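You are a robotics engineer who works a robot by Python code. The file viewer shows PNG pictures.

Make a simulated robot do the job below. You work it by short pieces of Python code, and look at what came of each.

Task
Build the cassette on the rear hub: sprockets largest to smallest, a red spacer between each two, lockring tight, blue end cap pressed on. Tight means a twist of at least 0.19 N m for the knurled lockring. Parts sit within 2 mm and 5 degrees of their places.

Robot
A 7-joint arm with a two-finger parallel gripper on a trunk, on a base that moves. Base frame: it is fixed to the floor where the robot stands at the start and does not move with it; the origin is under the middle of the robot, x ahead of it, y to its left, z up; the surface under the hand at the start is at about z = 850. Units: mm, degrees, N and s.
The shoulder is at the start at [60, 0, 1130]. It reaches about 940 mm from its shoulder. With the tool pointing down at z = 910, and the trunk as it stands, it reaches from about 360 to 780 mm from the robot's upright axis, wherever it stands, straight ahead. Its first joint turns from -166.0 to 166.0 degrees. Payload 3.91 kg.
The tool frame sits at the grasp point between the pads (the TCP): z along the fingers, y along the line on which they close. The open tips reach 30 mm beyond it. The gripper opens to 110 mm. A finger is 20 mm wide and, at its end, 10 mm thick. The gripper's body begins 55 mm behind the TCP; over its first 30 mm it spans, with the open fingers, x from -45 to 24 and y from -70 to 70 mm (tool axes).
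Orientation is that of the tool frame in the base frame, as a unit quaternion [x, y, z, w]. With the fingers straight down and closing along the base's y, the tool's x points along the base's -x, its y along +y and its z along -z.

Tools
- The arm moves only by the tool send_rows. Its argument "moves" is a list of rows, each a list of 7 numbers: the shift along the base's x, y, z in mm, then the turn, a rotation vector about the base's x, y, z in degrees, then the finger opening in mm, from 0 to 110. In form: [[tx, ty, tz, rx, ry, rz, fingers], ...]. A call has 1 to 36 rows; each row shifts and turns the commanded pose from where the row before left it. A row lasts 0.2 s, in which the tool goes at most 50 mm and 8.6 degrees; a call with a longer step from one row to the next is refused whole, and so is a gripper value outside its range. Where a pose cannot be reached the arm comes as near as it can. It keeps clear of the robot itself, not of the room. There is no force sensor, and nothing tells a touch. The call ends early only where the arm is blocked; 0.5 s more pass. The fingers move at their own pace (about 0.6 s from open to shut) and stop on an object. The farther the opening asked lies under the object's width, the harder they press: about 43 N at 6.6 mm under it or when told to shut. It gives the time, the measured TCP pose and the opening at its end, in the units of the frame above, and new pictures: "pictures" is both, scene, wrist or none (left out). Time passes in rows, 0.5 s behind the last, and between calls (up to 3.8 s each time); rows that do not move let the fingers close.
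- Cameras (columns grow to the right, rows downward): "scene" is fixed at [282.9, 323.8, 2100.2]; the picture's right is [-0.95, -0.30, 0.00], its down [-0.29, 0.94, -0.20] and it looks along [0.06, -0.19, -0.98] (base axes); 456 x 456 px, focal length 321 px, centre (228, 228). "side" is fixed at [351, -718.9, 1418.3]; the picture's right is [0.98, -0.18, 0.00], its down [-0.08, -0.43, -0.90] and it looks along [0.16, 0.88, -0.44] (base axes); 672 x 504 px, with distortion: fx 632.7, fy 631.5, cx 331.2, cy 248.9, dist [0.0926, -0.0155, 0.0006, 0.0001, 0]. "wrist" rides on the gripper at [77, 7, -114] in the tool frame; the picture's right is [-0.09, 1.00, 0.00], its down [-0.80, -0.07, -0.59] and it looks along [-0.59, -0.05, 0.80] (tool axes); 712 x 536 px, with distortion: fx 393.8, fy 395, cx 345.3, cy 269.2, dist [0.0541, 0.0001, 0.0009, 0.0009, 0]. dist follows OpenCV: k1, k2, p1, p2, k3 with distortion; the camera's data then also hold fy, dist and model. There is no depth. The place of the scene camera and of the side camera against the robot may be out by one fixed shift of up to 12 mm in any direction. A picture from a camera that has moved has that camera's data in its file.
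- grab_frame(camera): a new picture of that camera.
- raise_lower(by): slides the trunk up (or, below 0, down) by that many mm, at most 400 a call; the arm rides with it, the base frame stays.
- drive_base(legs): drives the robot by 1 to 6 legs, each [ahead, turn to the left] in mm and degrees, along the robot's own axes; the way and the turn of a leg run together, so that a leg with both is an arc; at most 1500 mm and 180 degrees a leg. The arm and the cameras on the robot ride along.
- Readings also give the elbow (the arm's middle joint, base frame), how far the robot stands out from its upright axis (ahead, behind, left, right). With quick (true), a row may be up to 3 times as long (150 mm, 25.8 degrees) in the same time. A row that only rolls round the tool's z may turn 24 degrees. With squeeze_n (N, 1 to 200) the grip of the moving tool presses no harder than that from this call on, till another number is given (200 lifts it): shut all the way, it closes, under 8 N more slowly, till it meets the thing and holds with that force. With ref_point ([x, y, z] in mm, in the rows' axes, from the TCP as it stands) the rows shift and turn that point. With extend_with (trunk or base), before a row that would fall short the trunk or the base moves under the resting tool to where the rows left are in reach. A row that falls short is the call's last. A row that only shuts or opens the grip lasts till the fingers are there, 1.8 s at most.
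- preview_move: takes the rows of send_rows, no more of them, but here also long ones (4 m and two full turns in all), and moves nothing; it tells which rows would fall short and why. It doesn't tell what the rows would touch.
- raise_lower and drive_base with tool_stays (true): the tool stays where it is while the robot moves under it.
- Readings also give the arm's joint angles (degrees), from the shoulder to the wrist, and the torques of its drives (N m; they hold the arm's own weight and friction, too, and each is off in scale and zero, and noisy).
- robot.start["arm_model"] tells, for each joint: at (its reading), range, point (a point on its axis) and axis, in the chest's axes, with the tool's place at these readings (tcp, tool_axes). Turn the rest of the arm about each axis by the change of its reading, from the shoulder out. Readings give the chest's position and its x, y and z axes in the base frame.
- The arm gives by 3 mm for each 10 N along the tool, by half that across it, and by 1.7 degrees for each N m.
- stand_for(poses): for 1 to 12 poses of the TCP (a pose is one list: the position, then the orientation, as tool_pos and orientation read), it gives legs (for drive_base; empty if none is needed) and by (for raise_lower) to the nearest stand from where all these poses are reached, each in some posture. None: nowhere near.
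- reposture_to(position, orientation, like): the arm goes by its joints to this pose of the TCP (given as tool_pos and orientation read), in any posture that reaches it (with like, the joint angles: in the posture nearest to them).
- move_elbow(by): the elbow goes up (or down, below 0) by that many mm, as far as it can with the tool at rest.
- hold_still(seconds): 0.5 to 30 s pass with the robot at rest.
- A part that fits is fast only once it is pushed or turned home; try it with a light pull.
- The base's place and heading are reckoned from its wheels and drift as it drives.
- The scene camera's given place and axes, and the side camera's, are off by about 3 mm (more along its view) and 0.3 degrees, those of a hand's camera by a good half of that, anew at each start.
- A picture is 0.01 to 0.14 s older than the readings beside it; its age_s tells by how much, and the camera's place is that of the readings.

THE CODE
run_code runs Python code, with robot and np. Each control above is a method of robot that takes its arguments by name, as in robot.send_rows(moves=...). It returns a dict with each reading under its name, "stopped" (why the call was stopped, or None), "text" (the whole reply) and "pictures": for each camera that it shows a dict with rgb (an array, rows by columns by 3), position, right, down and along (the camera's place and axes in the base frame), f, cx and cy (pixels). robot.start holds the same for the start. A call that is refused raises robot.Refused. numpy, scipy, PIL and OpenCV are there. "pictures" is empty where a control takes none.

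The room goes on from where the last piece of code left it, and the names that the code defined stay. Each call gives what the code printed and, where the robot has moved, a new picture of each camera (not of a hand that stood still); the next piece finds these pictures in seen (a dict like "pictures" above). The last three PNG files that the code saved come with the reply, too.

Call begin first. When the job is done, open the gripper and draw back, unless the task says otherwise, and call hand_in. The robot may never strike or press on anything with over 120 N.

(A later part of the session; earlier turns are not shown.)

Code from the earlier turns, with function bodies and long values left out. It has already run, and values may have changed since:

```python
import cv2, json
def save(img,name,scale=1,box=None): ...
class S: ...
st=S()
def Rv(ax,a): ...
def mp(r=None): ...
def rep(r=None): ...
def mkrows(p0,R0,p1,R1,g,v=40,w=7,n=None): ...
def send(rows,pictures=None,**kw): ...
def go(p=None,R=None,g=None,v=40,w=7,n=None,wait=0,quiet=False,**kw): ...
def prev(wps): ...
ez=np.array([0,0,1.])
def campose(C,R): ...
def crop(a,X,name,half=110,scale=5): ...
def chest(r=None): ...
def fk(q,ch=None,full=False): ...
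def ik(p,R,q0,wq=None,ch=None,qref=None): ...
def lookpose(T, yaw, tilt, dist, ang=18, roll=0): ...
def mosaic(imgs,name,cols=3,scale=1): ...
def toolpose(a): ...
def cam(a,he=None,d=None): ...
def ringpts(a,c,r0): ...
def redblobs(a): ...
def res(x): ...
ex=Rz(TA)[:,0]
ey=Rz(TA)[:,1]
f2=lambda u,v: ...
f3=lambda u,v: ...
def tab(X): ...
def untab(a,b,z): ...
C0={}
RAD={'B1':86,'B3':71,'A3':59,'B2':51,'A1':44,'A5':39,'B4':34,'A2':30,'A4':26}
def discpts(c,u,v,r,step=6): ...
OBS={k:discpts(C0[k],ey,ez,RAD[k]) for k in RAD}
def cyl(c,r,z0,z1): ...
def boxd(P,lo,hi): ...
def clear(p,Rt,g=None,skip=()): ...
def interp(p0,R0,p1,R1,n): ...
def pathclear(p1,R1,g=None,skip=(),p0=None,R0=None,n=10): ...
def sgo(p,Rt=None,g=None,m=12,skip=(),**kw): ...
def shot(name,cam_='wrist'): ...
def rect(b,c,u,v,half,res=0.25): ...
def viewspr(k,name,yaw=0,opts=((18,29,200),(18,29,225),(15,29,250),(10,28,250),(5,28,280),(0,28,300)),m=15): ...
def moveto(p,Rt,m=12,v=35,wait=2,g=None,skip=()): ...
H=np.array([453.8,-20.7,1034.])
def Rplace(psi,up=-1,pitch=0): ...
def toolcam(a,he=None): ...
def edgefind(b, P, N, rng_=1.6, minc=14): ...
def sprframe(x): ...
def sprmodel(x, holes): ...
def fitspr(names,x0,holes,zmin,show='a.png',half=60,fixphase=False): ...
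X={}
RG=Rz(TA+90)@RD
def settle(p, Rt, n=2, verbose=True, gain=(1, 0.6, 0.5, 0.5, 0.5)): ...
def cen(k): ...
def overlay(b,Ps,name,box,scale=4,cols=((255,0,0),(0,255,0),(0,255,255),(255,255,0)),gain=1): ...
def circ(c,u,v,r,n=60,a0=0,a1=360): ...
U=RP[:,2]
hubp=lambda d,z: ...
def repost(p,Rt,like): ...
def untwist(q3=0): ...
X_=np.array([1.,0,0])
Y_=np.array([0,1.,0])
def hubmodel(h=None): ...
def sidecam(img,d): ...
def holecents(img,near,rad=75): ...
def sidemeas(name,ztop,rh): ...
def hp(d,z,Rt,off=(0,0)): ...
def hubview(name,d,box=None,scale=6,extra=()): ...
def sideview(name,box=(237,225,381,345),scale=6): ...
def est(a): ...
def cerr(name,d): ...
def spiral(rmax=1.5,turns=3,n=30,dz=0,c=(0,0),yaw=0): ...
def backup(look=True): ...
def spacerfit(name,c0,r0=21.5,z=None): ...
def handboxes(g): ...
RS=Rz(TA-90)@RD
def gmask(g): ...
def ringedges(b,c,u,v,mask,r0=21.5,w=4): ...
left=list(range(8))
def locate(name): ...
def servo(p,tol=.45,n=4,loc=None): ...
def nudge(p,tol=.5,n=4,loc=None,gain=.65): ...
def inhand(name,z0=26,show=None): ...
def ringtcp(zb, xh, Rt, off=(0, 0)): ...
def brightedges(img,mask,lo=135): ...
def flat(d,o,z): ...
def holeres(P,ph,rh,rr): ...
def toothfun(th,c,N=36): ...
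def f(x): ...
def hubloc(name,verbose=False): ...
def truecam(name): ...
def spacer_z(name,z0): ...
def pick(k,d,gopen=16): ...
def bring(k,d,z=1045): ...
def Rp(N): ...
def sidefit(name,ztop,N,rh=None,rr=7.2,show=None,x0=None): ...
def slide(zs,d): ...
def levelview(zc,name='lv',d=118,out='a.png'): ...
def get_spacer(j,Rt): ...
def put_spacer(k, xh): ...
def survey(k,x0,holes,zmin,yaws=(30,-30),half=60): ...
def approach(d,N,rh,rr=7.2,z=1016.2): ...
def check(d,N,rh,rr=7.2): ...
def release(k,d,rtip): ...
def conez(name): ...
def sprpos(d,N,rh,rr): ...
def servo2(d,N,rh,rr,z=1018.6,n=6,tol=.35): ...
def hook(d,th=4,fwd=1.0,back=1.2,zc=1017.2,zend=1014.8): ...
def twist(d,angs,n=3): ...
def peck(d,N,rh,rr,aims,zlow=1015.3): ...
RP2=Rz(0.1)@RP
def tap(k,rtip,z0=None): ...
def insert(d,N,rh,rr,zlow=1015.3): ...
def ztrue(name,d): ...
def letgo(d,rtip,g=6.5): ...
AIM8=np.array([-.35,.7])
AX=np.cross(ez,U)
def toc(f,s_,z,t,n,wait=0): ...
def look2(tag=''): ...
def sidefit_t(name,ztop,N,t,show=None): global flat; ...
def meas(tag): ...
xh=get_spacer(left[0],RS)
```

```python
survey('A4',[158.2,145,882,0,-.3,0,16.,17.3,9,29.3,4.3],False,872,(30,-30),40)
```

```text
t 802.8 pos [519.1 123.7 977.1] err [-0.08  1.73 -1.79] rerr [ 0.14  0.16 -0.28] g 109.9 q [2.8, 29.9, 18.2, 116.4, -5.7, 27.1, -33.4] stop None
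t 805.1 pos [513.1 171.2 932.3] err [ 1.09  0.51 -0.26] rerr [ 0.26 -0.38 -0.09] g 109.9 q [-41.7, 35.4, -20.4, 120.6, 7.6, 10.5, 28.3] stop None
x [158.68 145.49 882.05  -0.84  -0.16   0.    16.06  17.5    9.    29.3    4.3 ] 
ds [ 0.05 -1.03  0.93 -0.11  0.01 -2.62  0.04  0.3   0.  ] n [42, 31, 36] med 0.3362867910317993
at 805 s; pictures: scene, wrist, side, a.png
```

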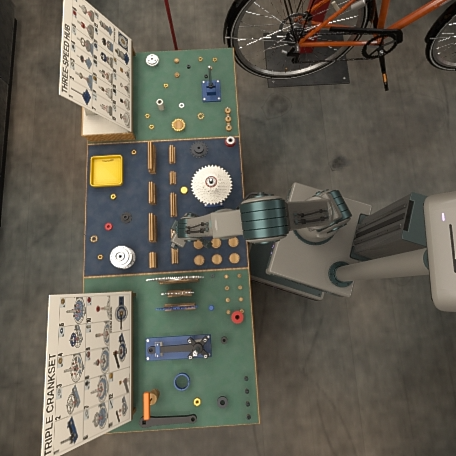

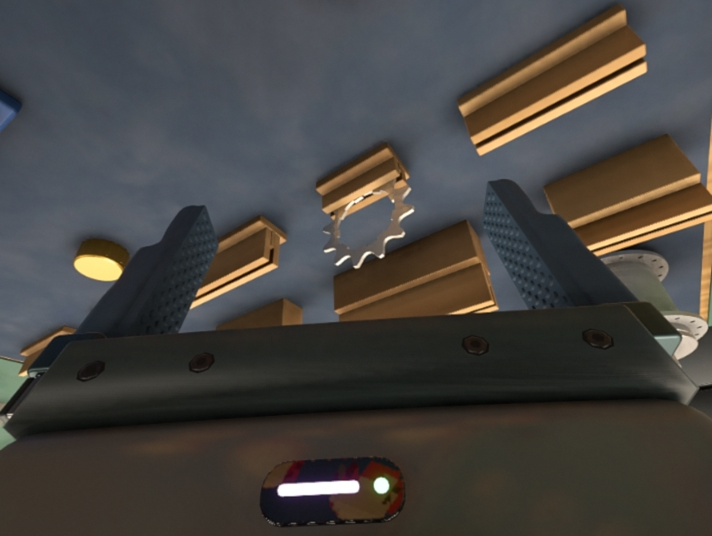

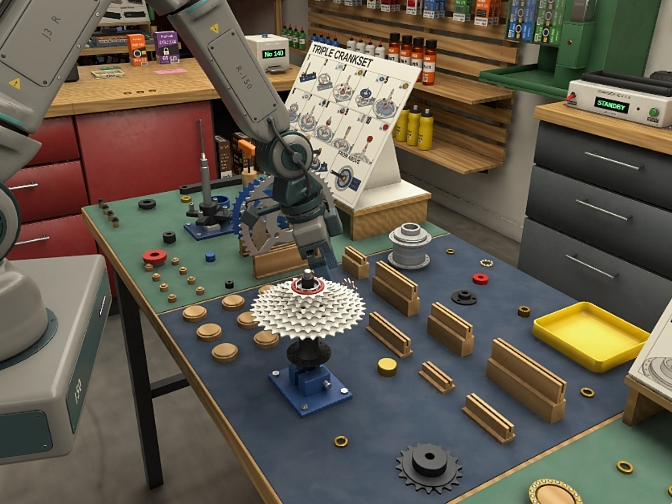

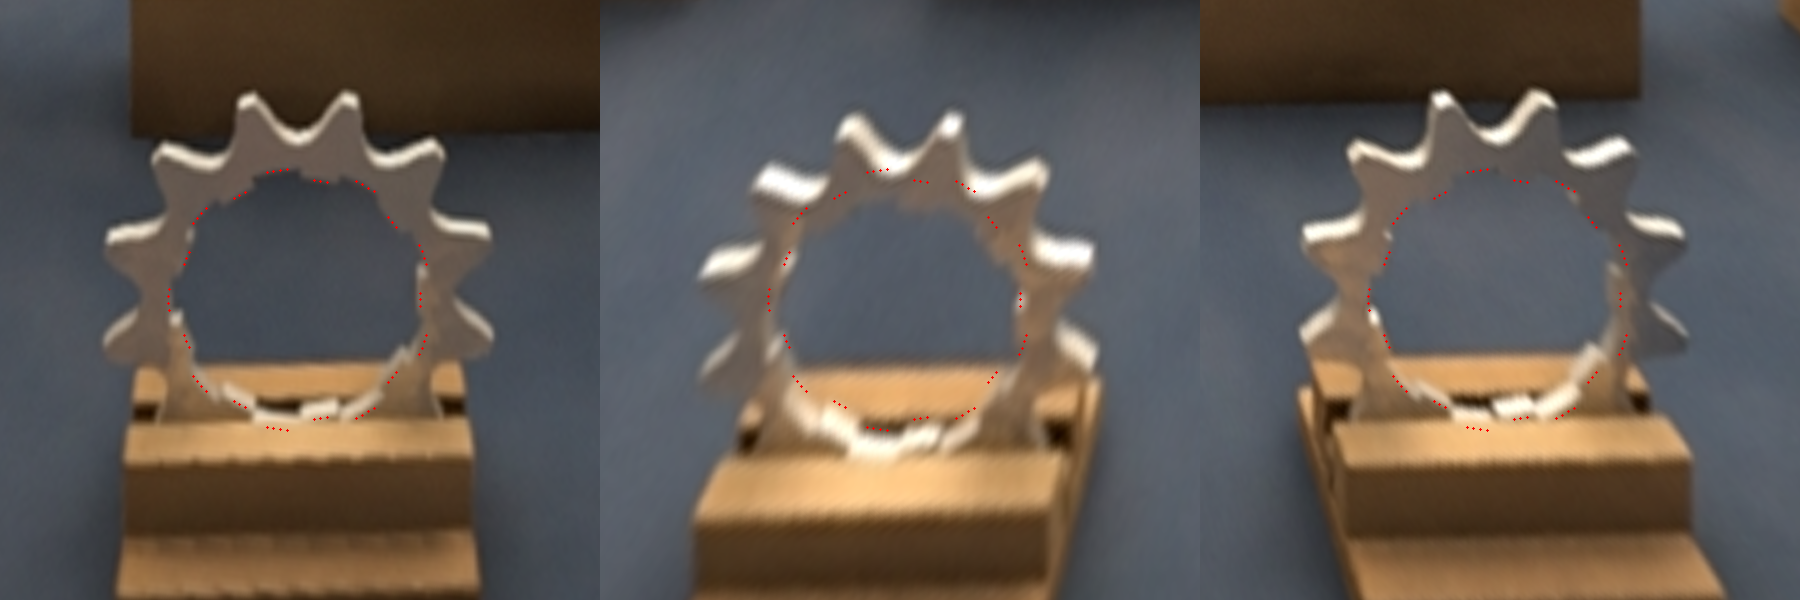

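```python
xa=fitspr(['A4_0','A4_2'],[158.2,145.3,882,0,-.3,0,16.,17.3,9,29.3,4.3],False,872,half=40,show=None)
xb=fitspr(['A4_0','A4_1','A4_2'],[158.2,145.3,880.8,0,-.3,0,16.,17.3,9,29.3,4.3],False,872,half=40)
```

```text
x [157.08 146.49 883.49  -0.09  -0.    -0.    15.61  17.     9.    29.3    4.3 ] 
ds [ 0.08 -0.06  0.29 -0.07  0.06 -0.33] n [48, 43] med 0.19024984052641009
x [158.08 145.75 882.09  -0.23  -0.22  -0.    15.89  17.26   9.    29.3    4.3 ] 
ds [ 0.01 -0.85  0.2   0.11  0.14  0.02 -0.13  0.05 -0.51] n [45, 39, 39] med 0.2229385054666748
at 805 s; pictures: a.png
```

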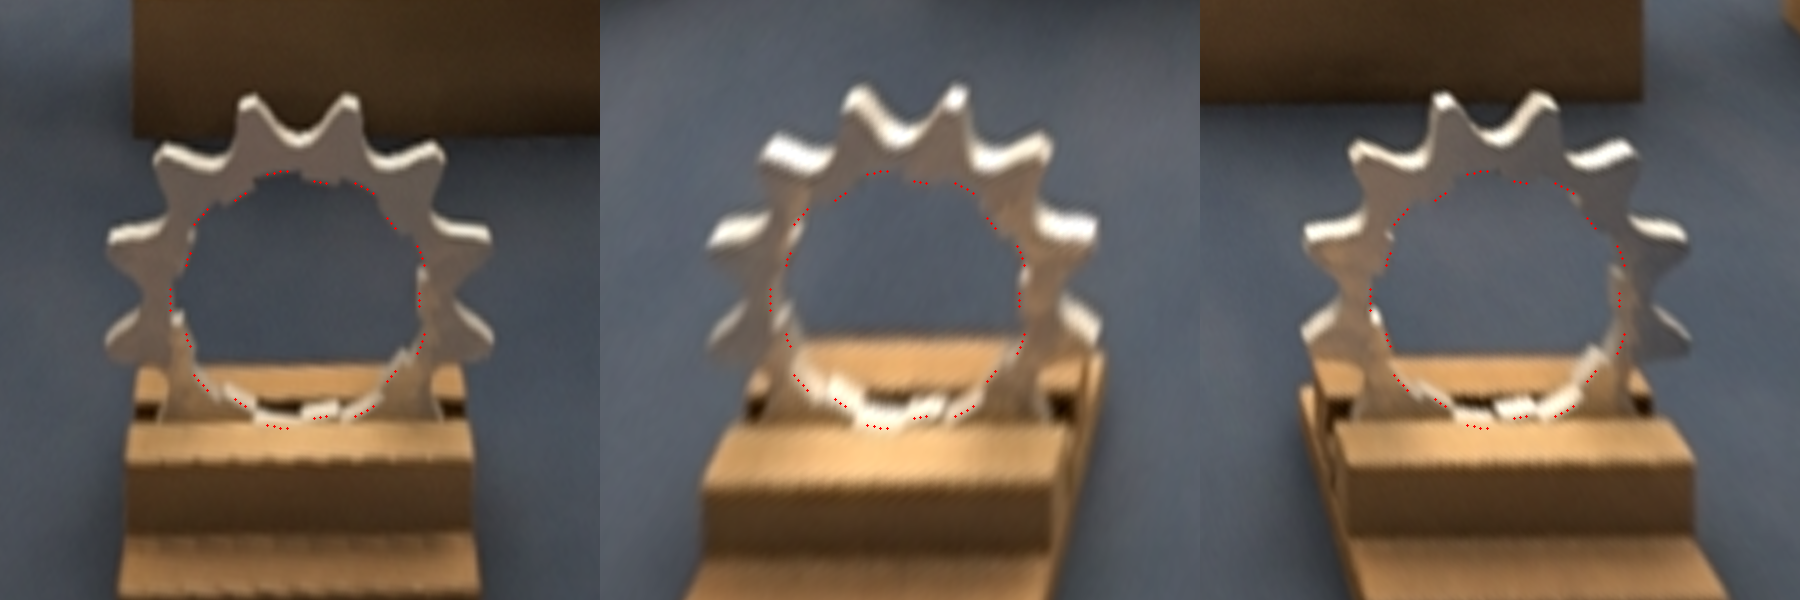

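```python
k='A4'; X[k]=xb.copy(); RAD[k]=27; d=50; gopen=16
C0[k]=cen(k); OBS[k]=discpts(C0[k],ey,ez,RAD[k])
pg=cen(k)+[0,0,d]; top=cen(k)+[0,0,RAD[k]+42]
sgo(np.r_[st.p[:2],1090],m=5,quiet=True); go(g=gopen,wait=1,quiet=True)
sgo(np.r_[top[:2],1090],RG,w=8.5)
if abs(st.last['joint angles'][2])>12: untwist(0)
print('clear at grasp',clear(pg,RG,gopen,skip=[k]))
sgo(top,RG,m=5,v=25,wait=1,skip=[k],quiet=True); settle(top,RG,n=1)
sgo(pg,RG,m=4,v=10,wait=1,skip=[k],quiet=True)
for i in range(4):
    pm=settle(pg,RG,n=1,gain=(.55,))
    if np.abs(pm-pg).max()<.7: break
a0=shot(k+'_g0'); print(tab(est(a0))-tab(pg))
save(a0['rgb'],'a.png',3,(270,60,420,260))
```

```text
t 811.0 pos [ 550.4  171.8 1089.2] err [ 0.19 -0.52 -0.8 ] rerr [ 0.16  0.03 -0.28] g 15.7 q [-16.2, 26.8, 4.0, 96.1, -1.9, 57.2, -90.0] stop None
clear at grasp (np.float64(52.1), 'table', 'f2')
settled err [ 0.1   0.85 -1.07] [-0.16 -0.03  0.14]
settled err [-1.26  0.93 -0.87] [-0.16 -0.03  0.23]
settled err [-1.08  0.55 -0.87] [ 0.16  0.03 -0.34]
settled err [ 1.35 -0.02 -0.38] [-0.03  0.16 -0.02]
settled err [ 0.73 -0.42 -0.09] [-0.03  0.16 -0.02]
[ 0.53 -0.65 -0.09]
at 817 s; pictures: scene, wrist, side, a.png
```

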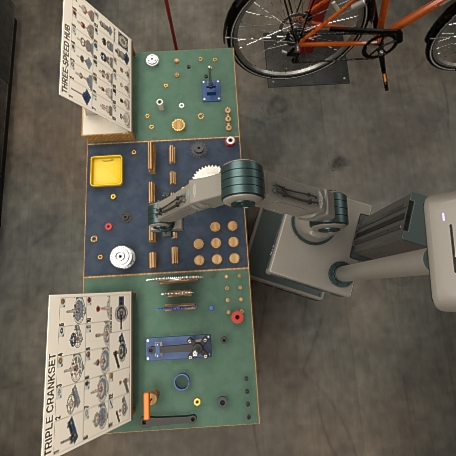

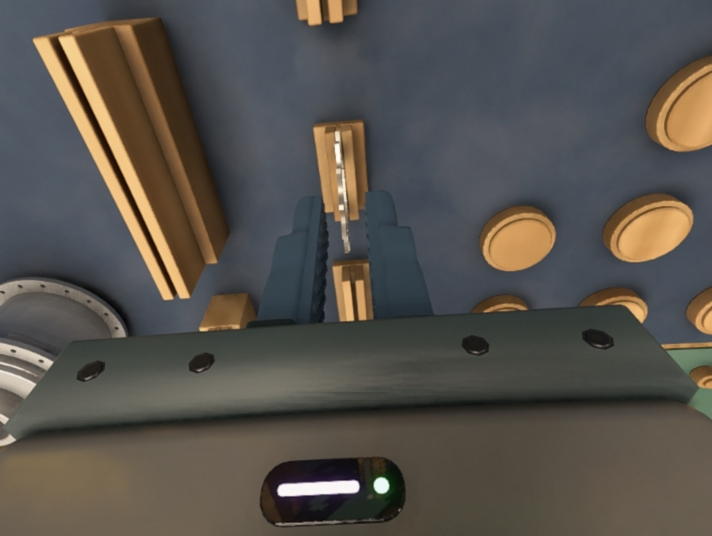

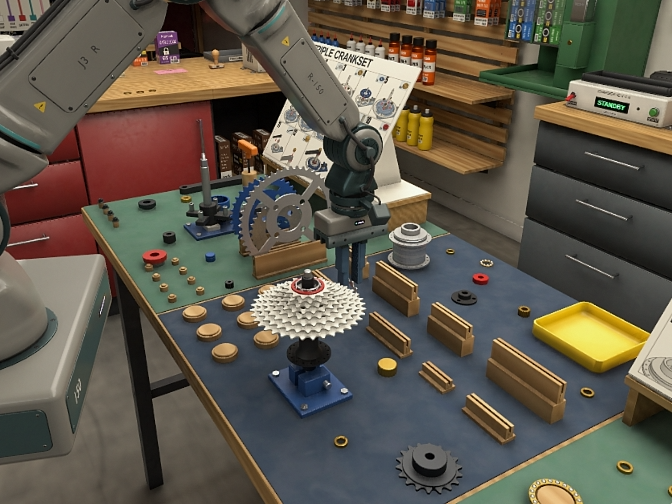

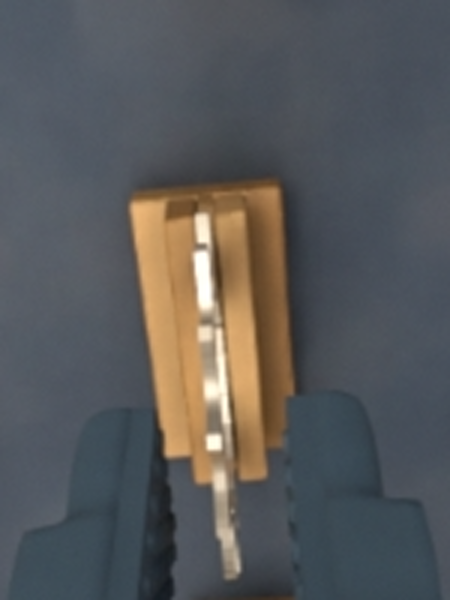

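```python
go(st.p+ex*.9,wait=2,quiet=True)
a0=shot(k+'_g0'); go(g=0,wait=4); a1=shot(k+'_g1')
print('grasp err',tab(est(a0))-tab(pg),tab(est(a1))-tab(pg))
go(st.p+[0,0,8],v=3,quiet=True); go(st.p+[0,0,42],v=10,wait=1,quiet=True); a2=shot(k+'_g2')
mosaic([cv2.resize(a['rgb'][30:330,290:400],None,fx=3,fy=3,interpolation=cv2.INTER_CUBIC) for a in (a0,a1,a2)],'a.png',3)
del OBS[k]
```

```text
t 819.1 pos [551.7 172.2 931.7] err [ 0.65 -0.44 -0.39] rerr [-0.03  0.16 -0.02] g 0.8 q [-17.5, 41.1, 2.4, 101.5, -2.6, 37.6, -89.5] stop None
grasp err [ 0.62 -0.69 -0.05] [ 1.08 -0.56 -0.06]
at 822 s; pictures: scene, wrist, side, a.png
```

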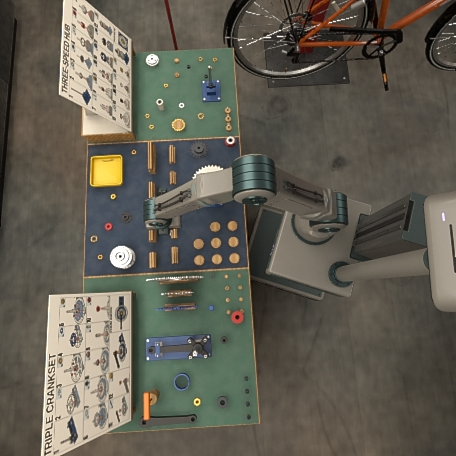

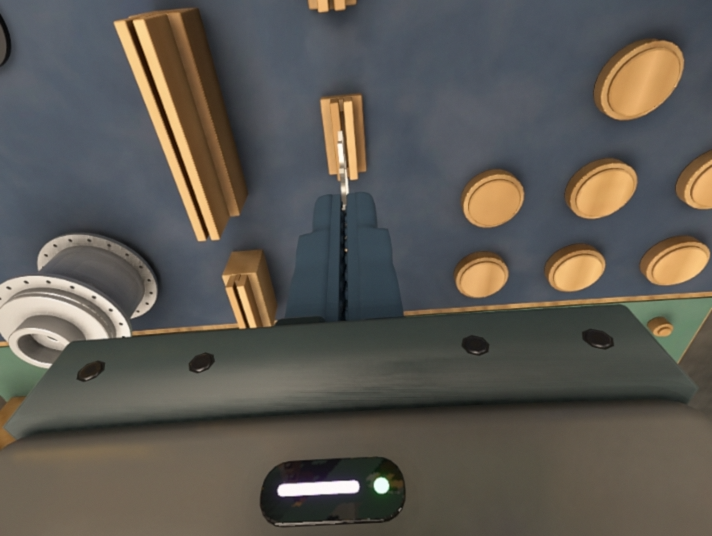

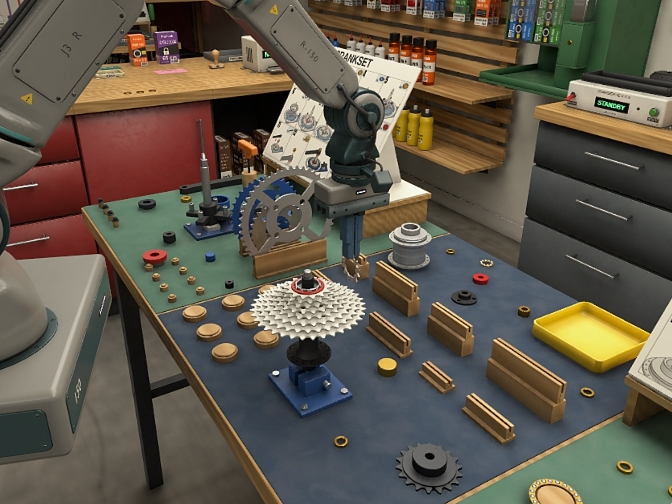

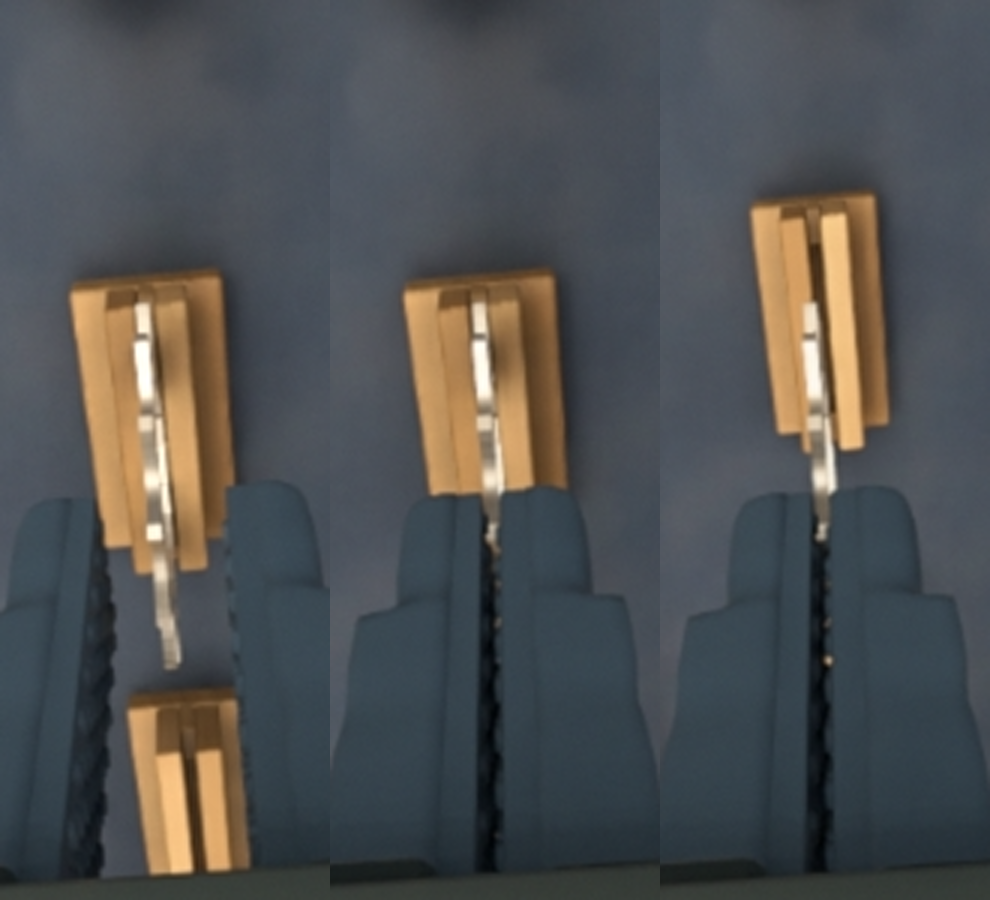

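```python
bring('A4',d)
shot('r1'); shot('r1s','side'); c=cerr('r1',d); x=sidefit('r1s',c[2]+1,12,None,0); print('  readings',c)
e=np.array([x[0]*.8+c[0]*.2,x[1]*.6+c[1]*.4])-AIM8
c0=st.p+st.R[:,2]*d-np.r_[.8*e,0]
TH=10
def meas(tag,N=12):
    A=look2(tag); z=cerr('r2',d)[2]+1026.6-conez('r2')[0]; x=sidefit_t('r2s',z+1,N,TH); e=np.r_[x[:2]-AIM8,0]; print('   z',round(z,2),'f',round(e@U,2),'s',round(e@AX,2)); return A,(e@U,e@AX,z)
toc(0,0,1040,TH,4); toc(0,0,1022.5,TH,6,2); A,m=meas('pitched')
mosaic([A[0],A[1]],'a.png',2)
```

```text
t 830.5 pos [ 429.    21.7 1043.2] err [ 1.03 -0.41 -1.8 ] rerr [ 0.14 -0.21 -0.02] g 0.8 q [-41.5, 40.7, -5.0, 137.0, -83.2, 86.9, 87.5] stop None
settled err [ 0.   -0.86  0.81] [0.09 0.28 0.  ]
side centre [ 0.22 -1.26] phase 10.56 tooth 15.42 dr 0.07 inl 142 151
  readings [   0.02   -0.85 1045.56]
pitched centre [  -1.38    1.64 1023.18] f,s -2.119437991596696 -0.33759262546238533 cone 1023.599999999999
side centre [-1.38 -3.65] phase 10.66 tooth 15.67 dr 0.07 inl 135 156
   z 1026.18 f 3.19 s -3.12
at 835 s; pictures: scene, wrist, side, a.png
```

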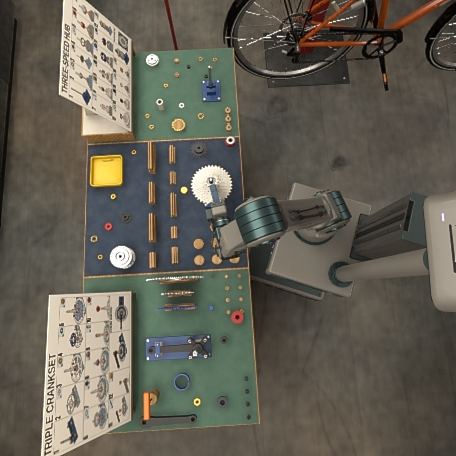

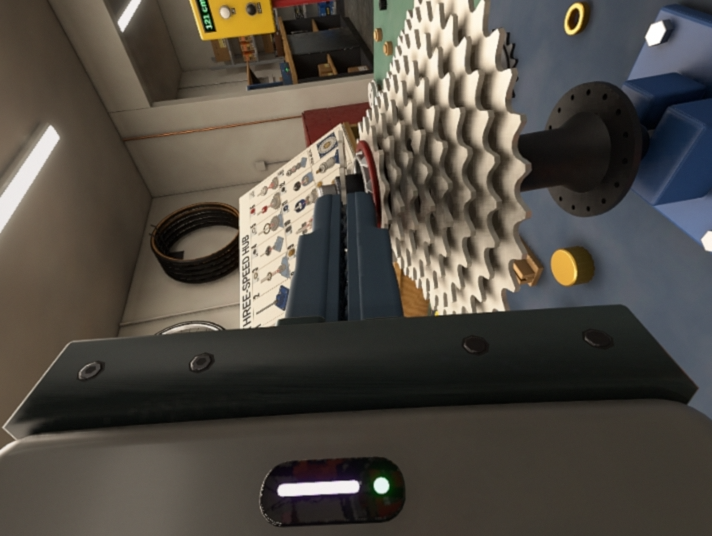

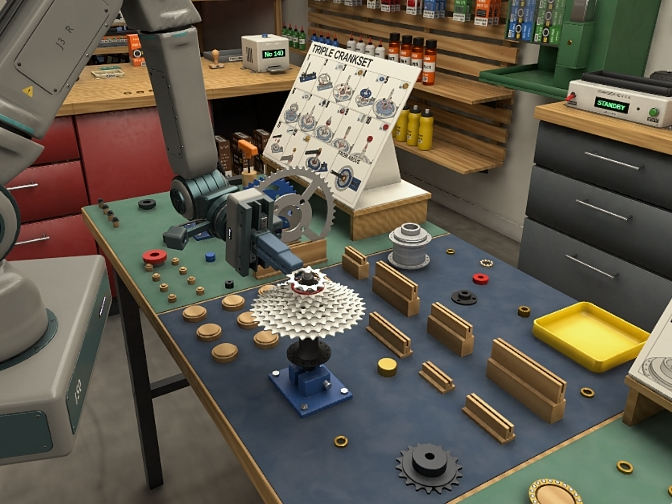

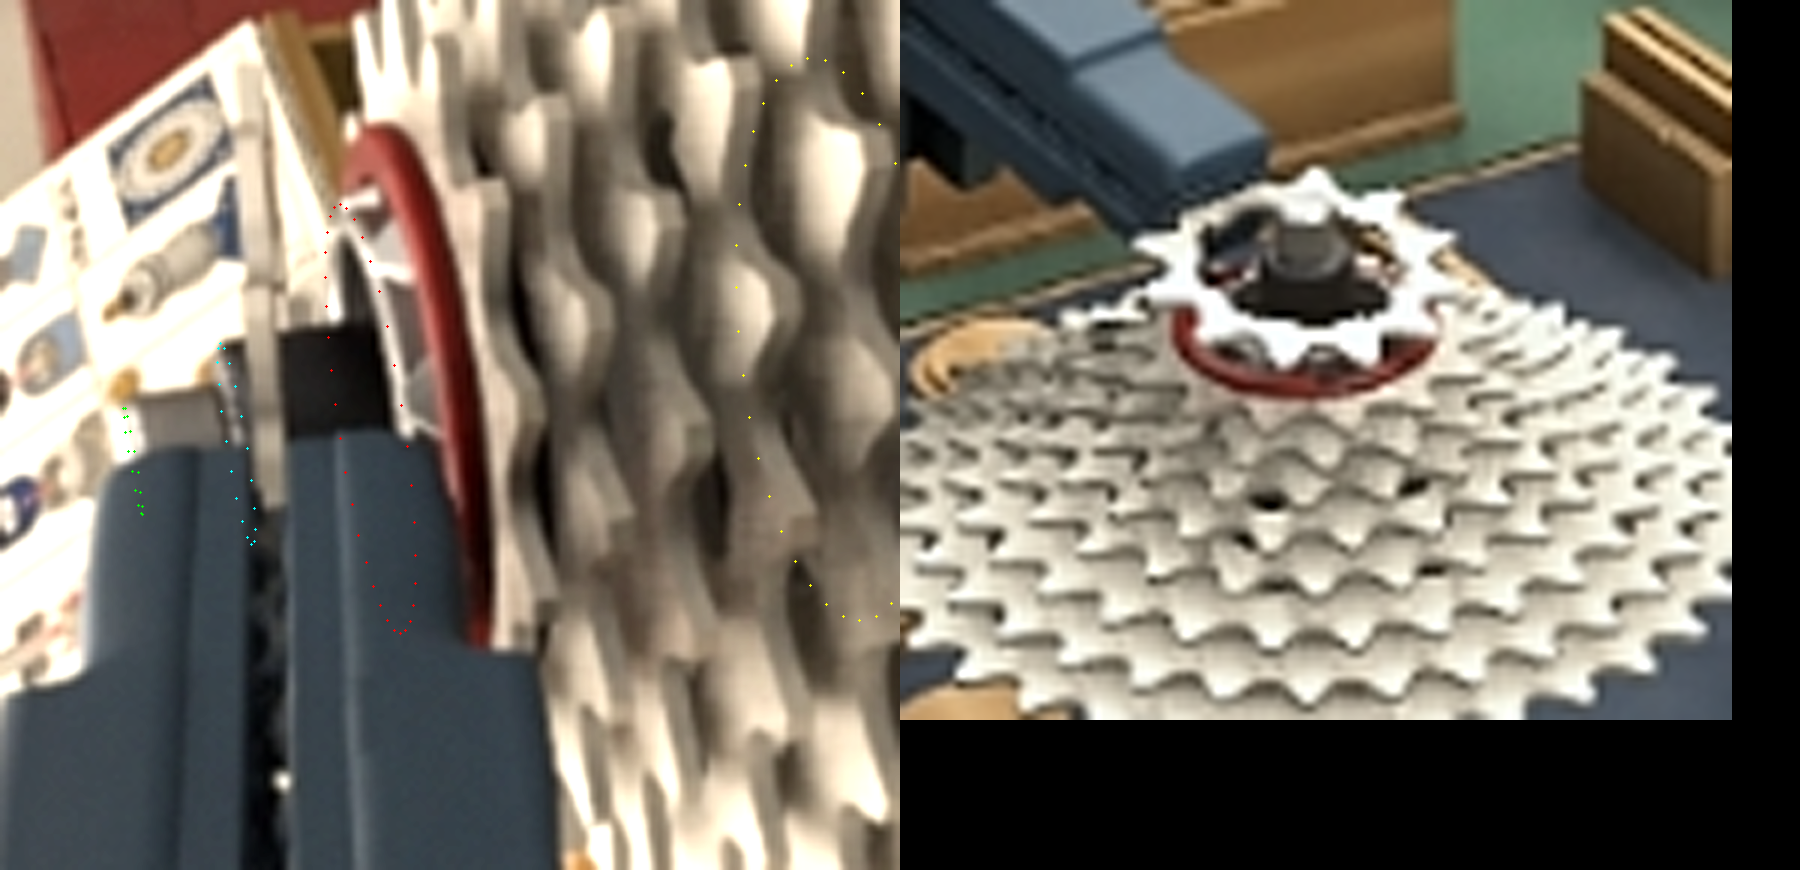

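```python
x=sidefit_t('r2s',1024.5,12,TH)
toc(1.2,.3,1020.3,TH,4,2); A,m=meas('lower')
mosaic([A[0],A[1]],'a.png',2)
```

```text
side centre [-0.88  0.22] phase 10.67 tooth 15.71 dr 0.22 inl 136 163
lower centre [  -0.01    1.05 1021.94] f,s -0.9068581083989434 0.5301321336117565 cone 1022.7999999999997
side centre [-1.36 -6.62] phase 10.69 tooth 16.17 dr 0.07 inl 127 142
   z 1025.74 f 5.75 s -4.64
at 836 s; pictures: scene, wrist, side, a.png
```

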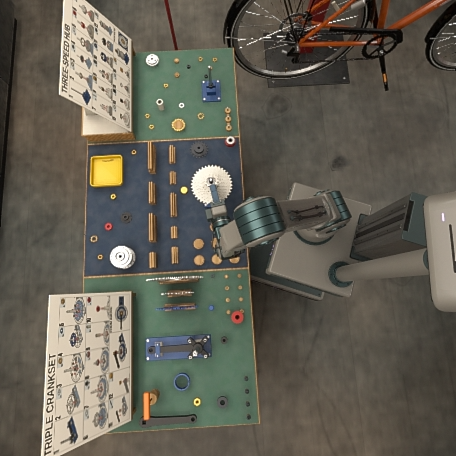

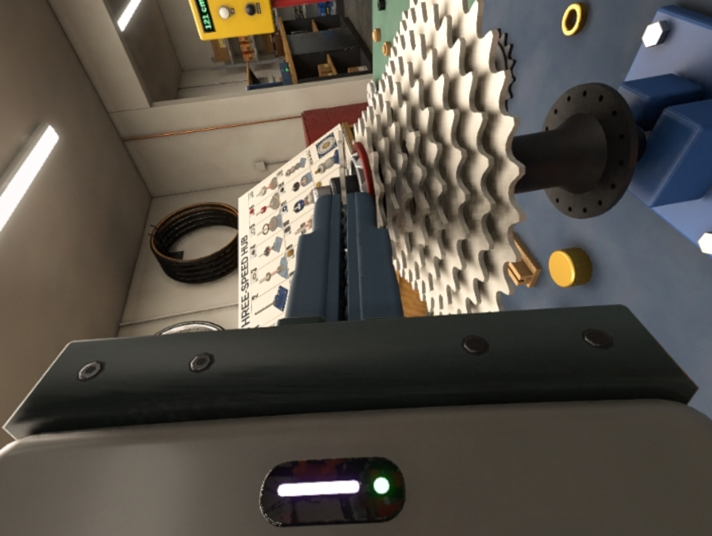

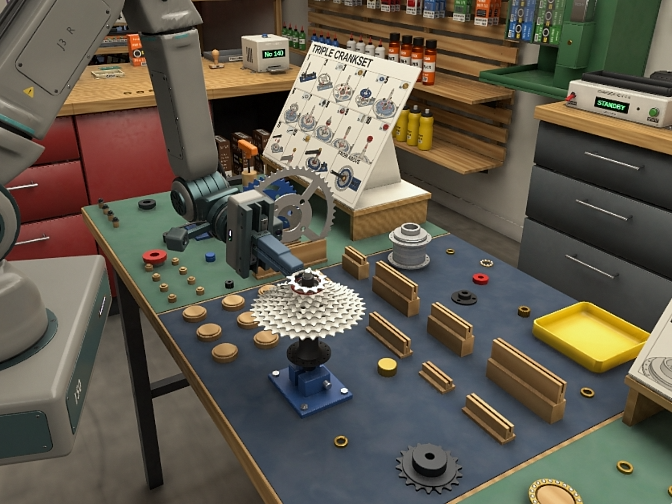

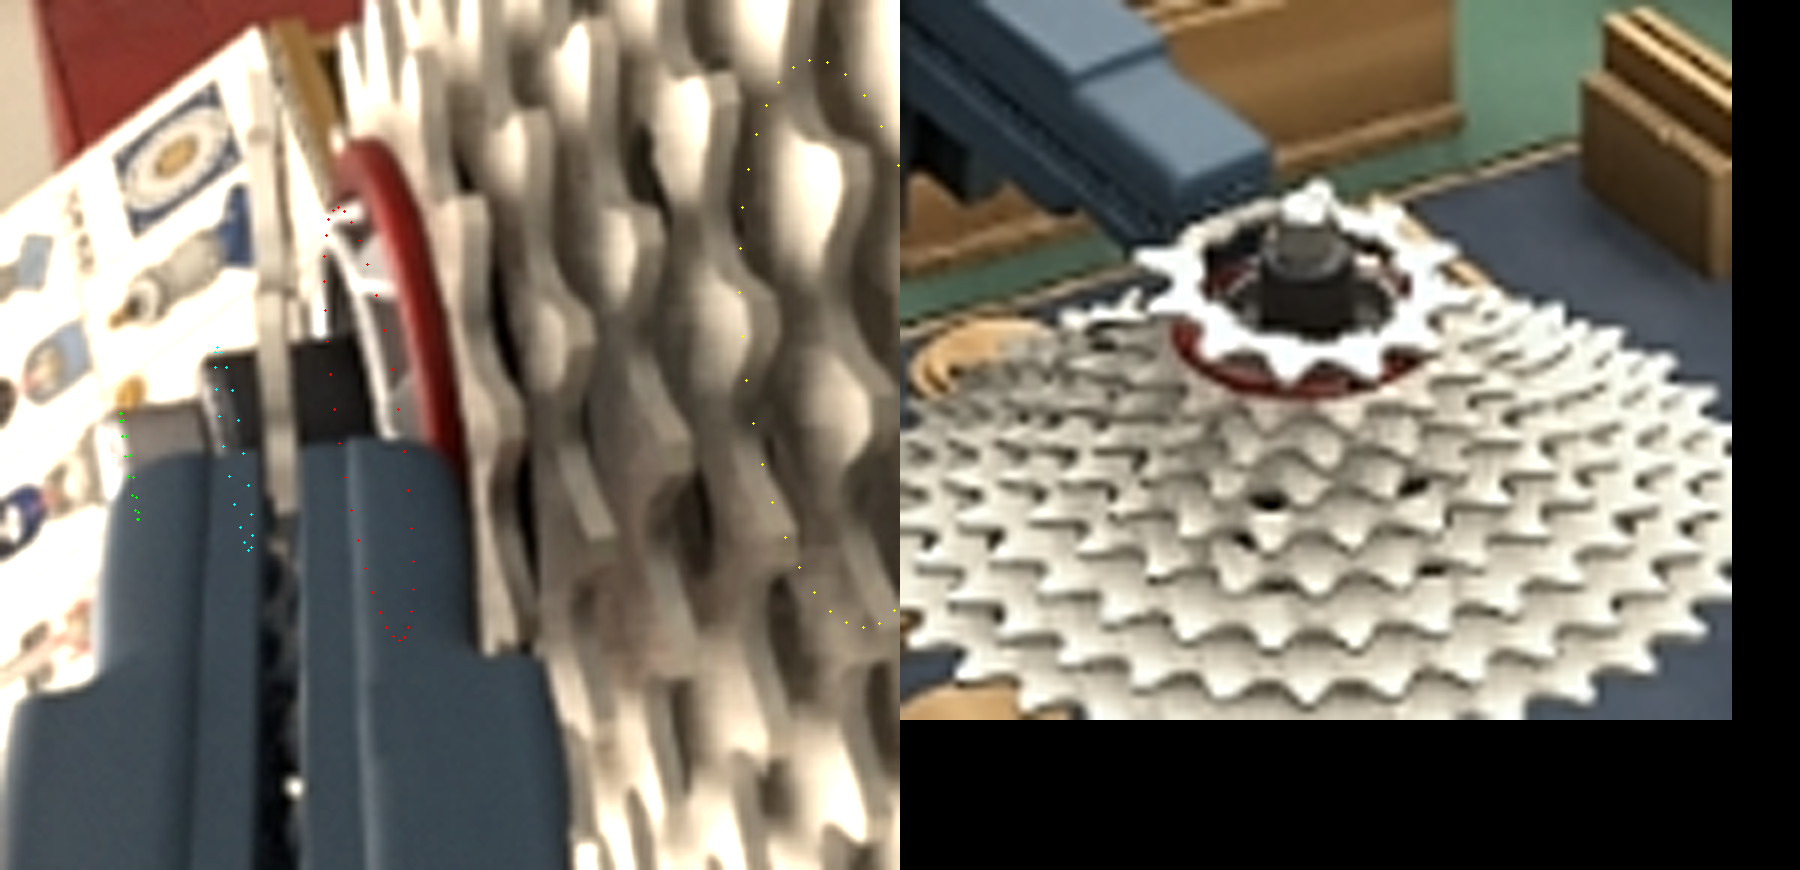

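```python
x=sidefit_t('r2s',1022.0,12,TH)
toc(1.5,.5,1018.9,TH,4,2); A=look2('low'); x=sidefit_t('r2s',1020.7,12,TH)
mosaic([A[0],A[1]],'a.png',2)
```

```text
side centre [-0.43  0.18] phase 10.7 tooth 16.12 dr 0.35 inl 134 165
low centre [  -1.29   -0.44 1019.22] f,s -0.28713457199436243 -1.3292638844669322 cone 1027.0499999999959
side centre [-0.34 -0.76] phase 10.67 tooth 16.37 dr 0.62 inl 116 149
at 837 s; pictures: scene, wrist, side, a.png
```

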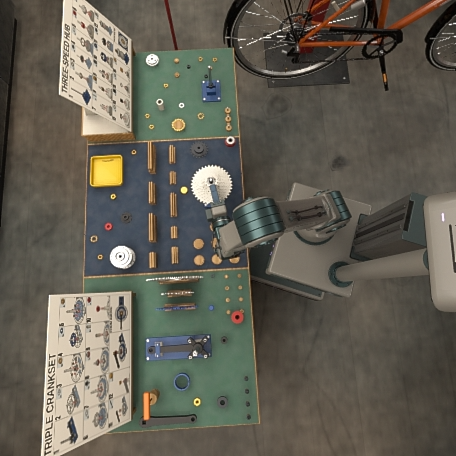

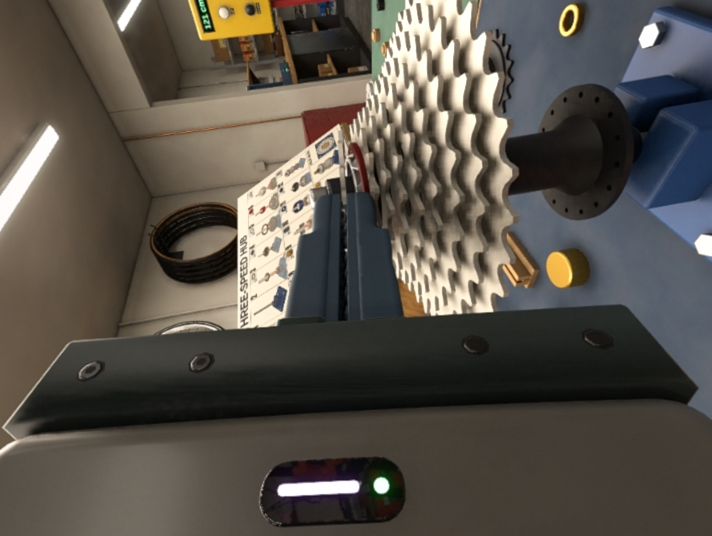

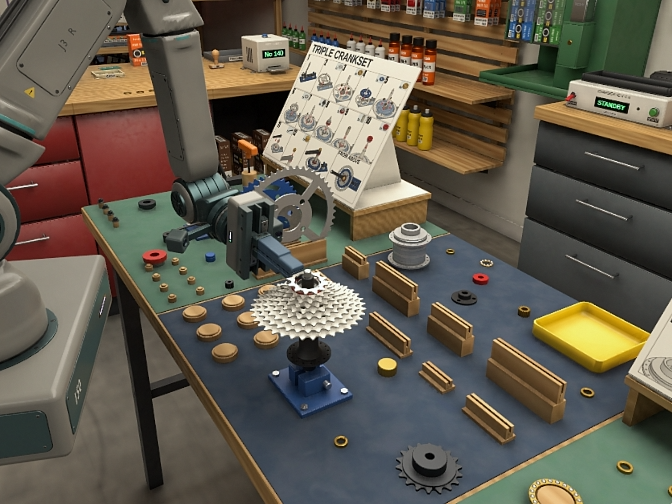

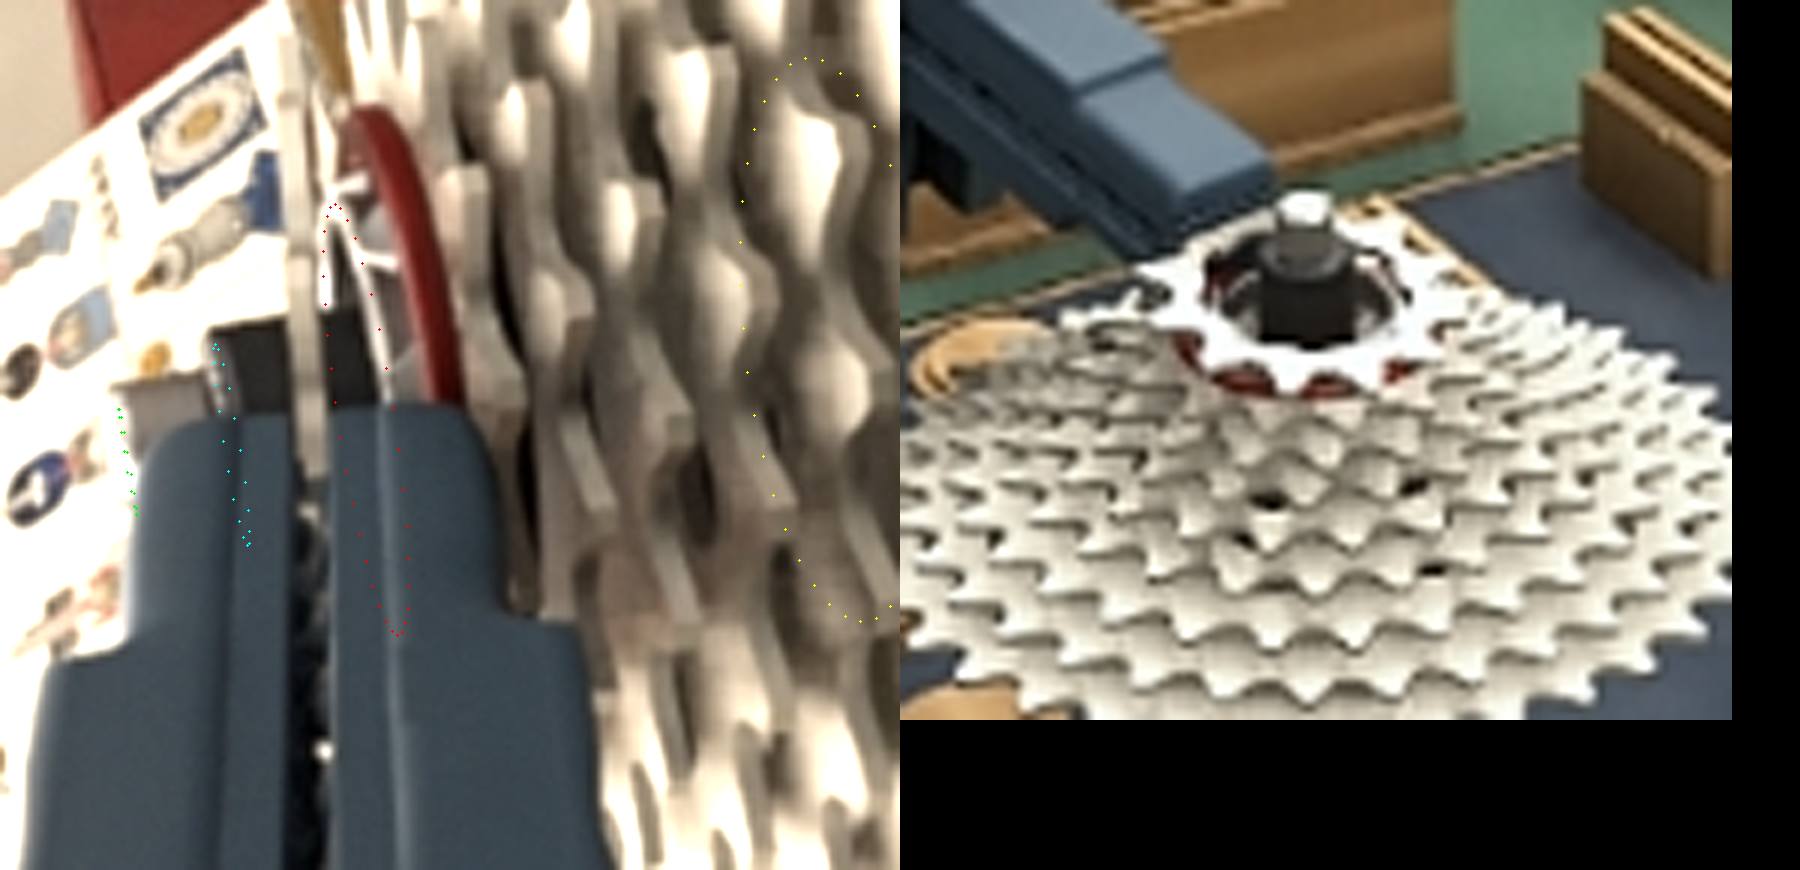

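```python
go(st.p+[0,0,1.9],g=5,n=1,wait=3,quiet=True)
i0=hubview('r3',d)
go(st.p-U*8,v=1,quiet=True);go(st.p-U*9,v=3,wait=2,quiet=True); i1=hubview('r4',d); i2=sideview('r4s',(257,245,361,335),8)
mosaic([i0,i1,i2],'b.png',3,.7); print(st.p)
go(hp(90,1031,RP2),RP2,v=8,g=0,quiet=True)
i1=levelview(1016)
```

```text
[ 420.38   36.44 1029.48]
at 844 s; pictures: scene, wrist, side, b.png, a.png
```

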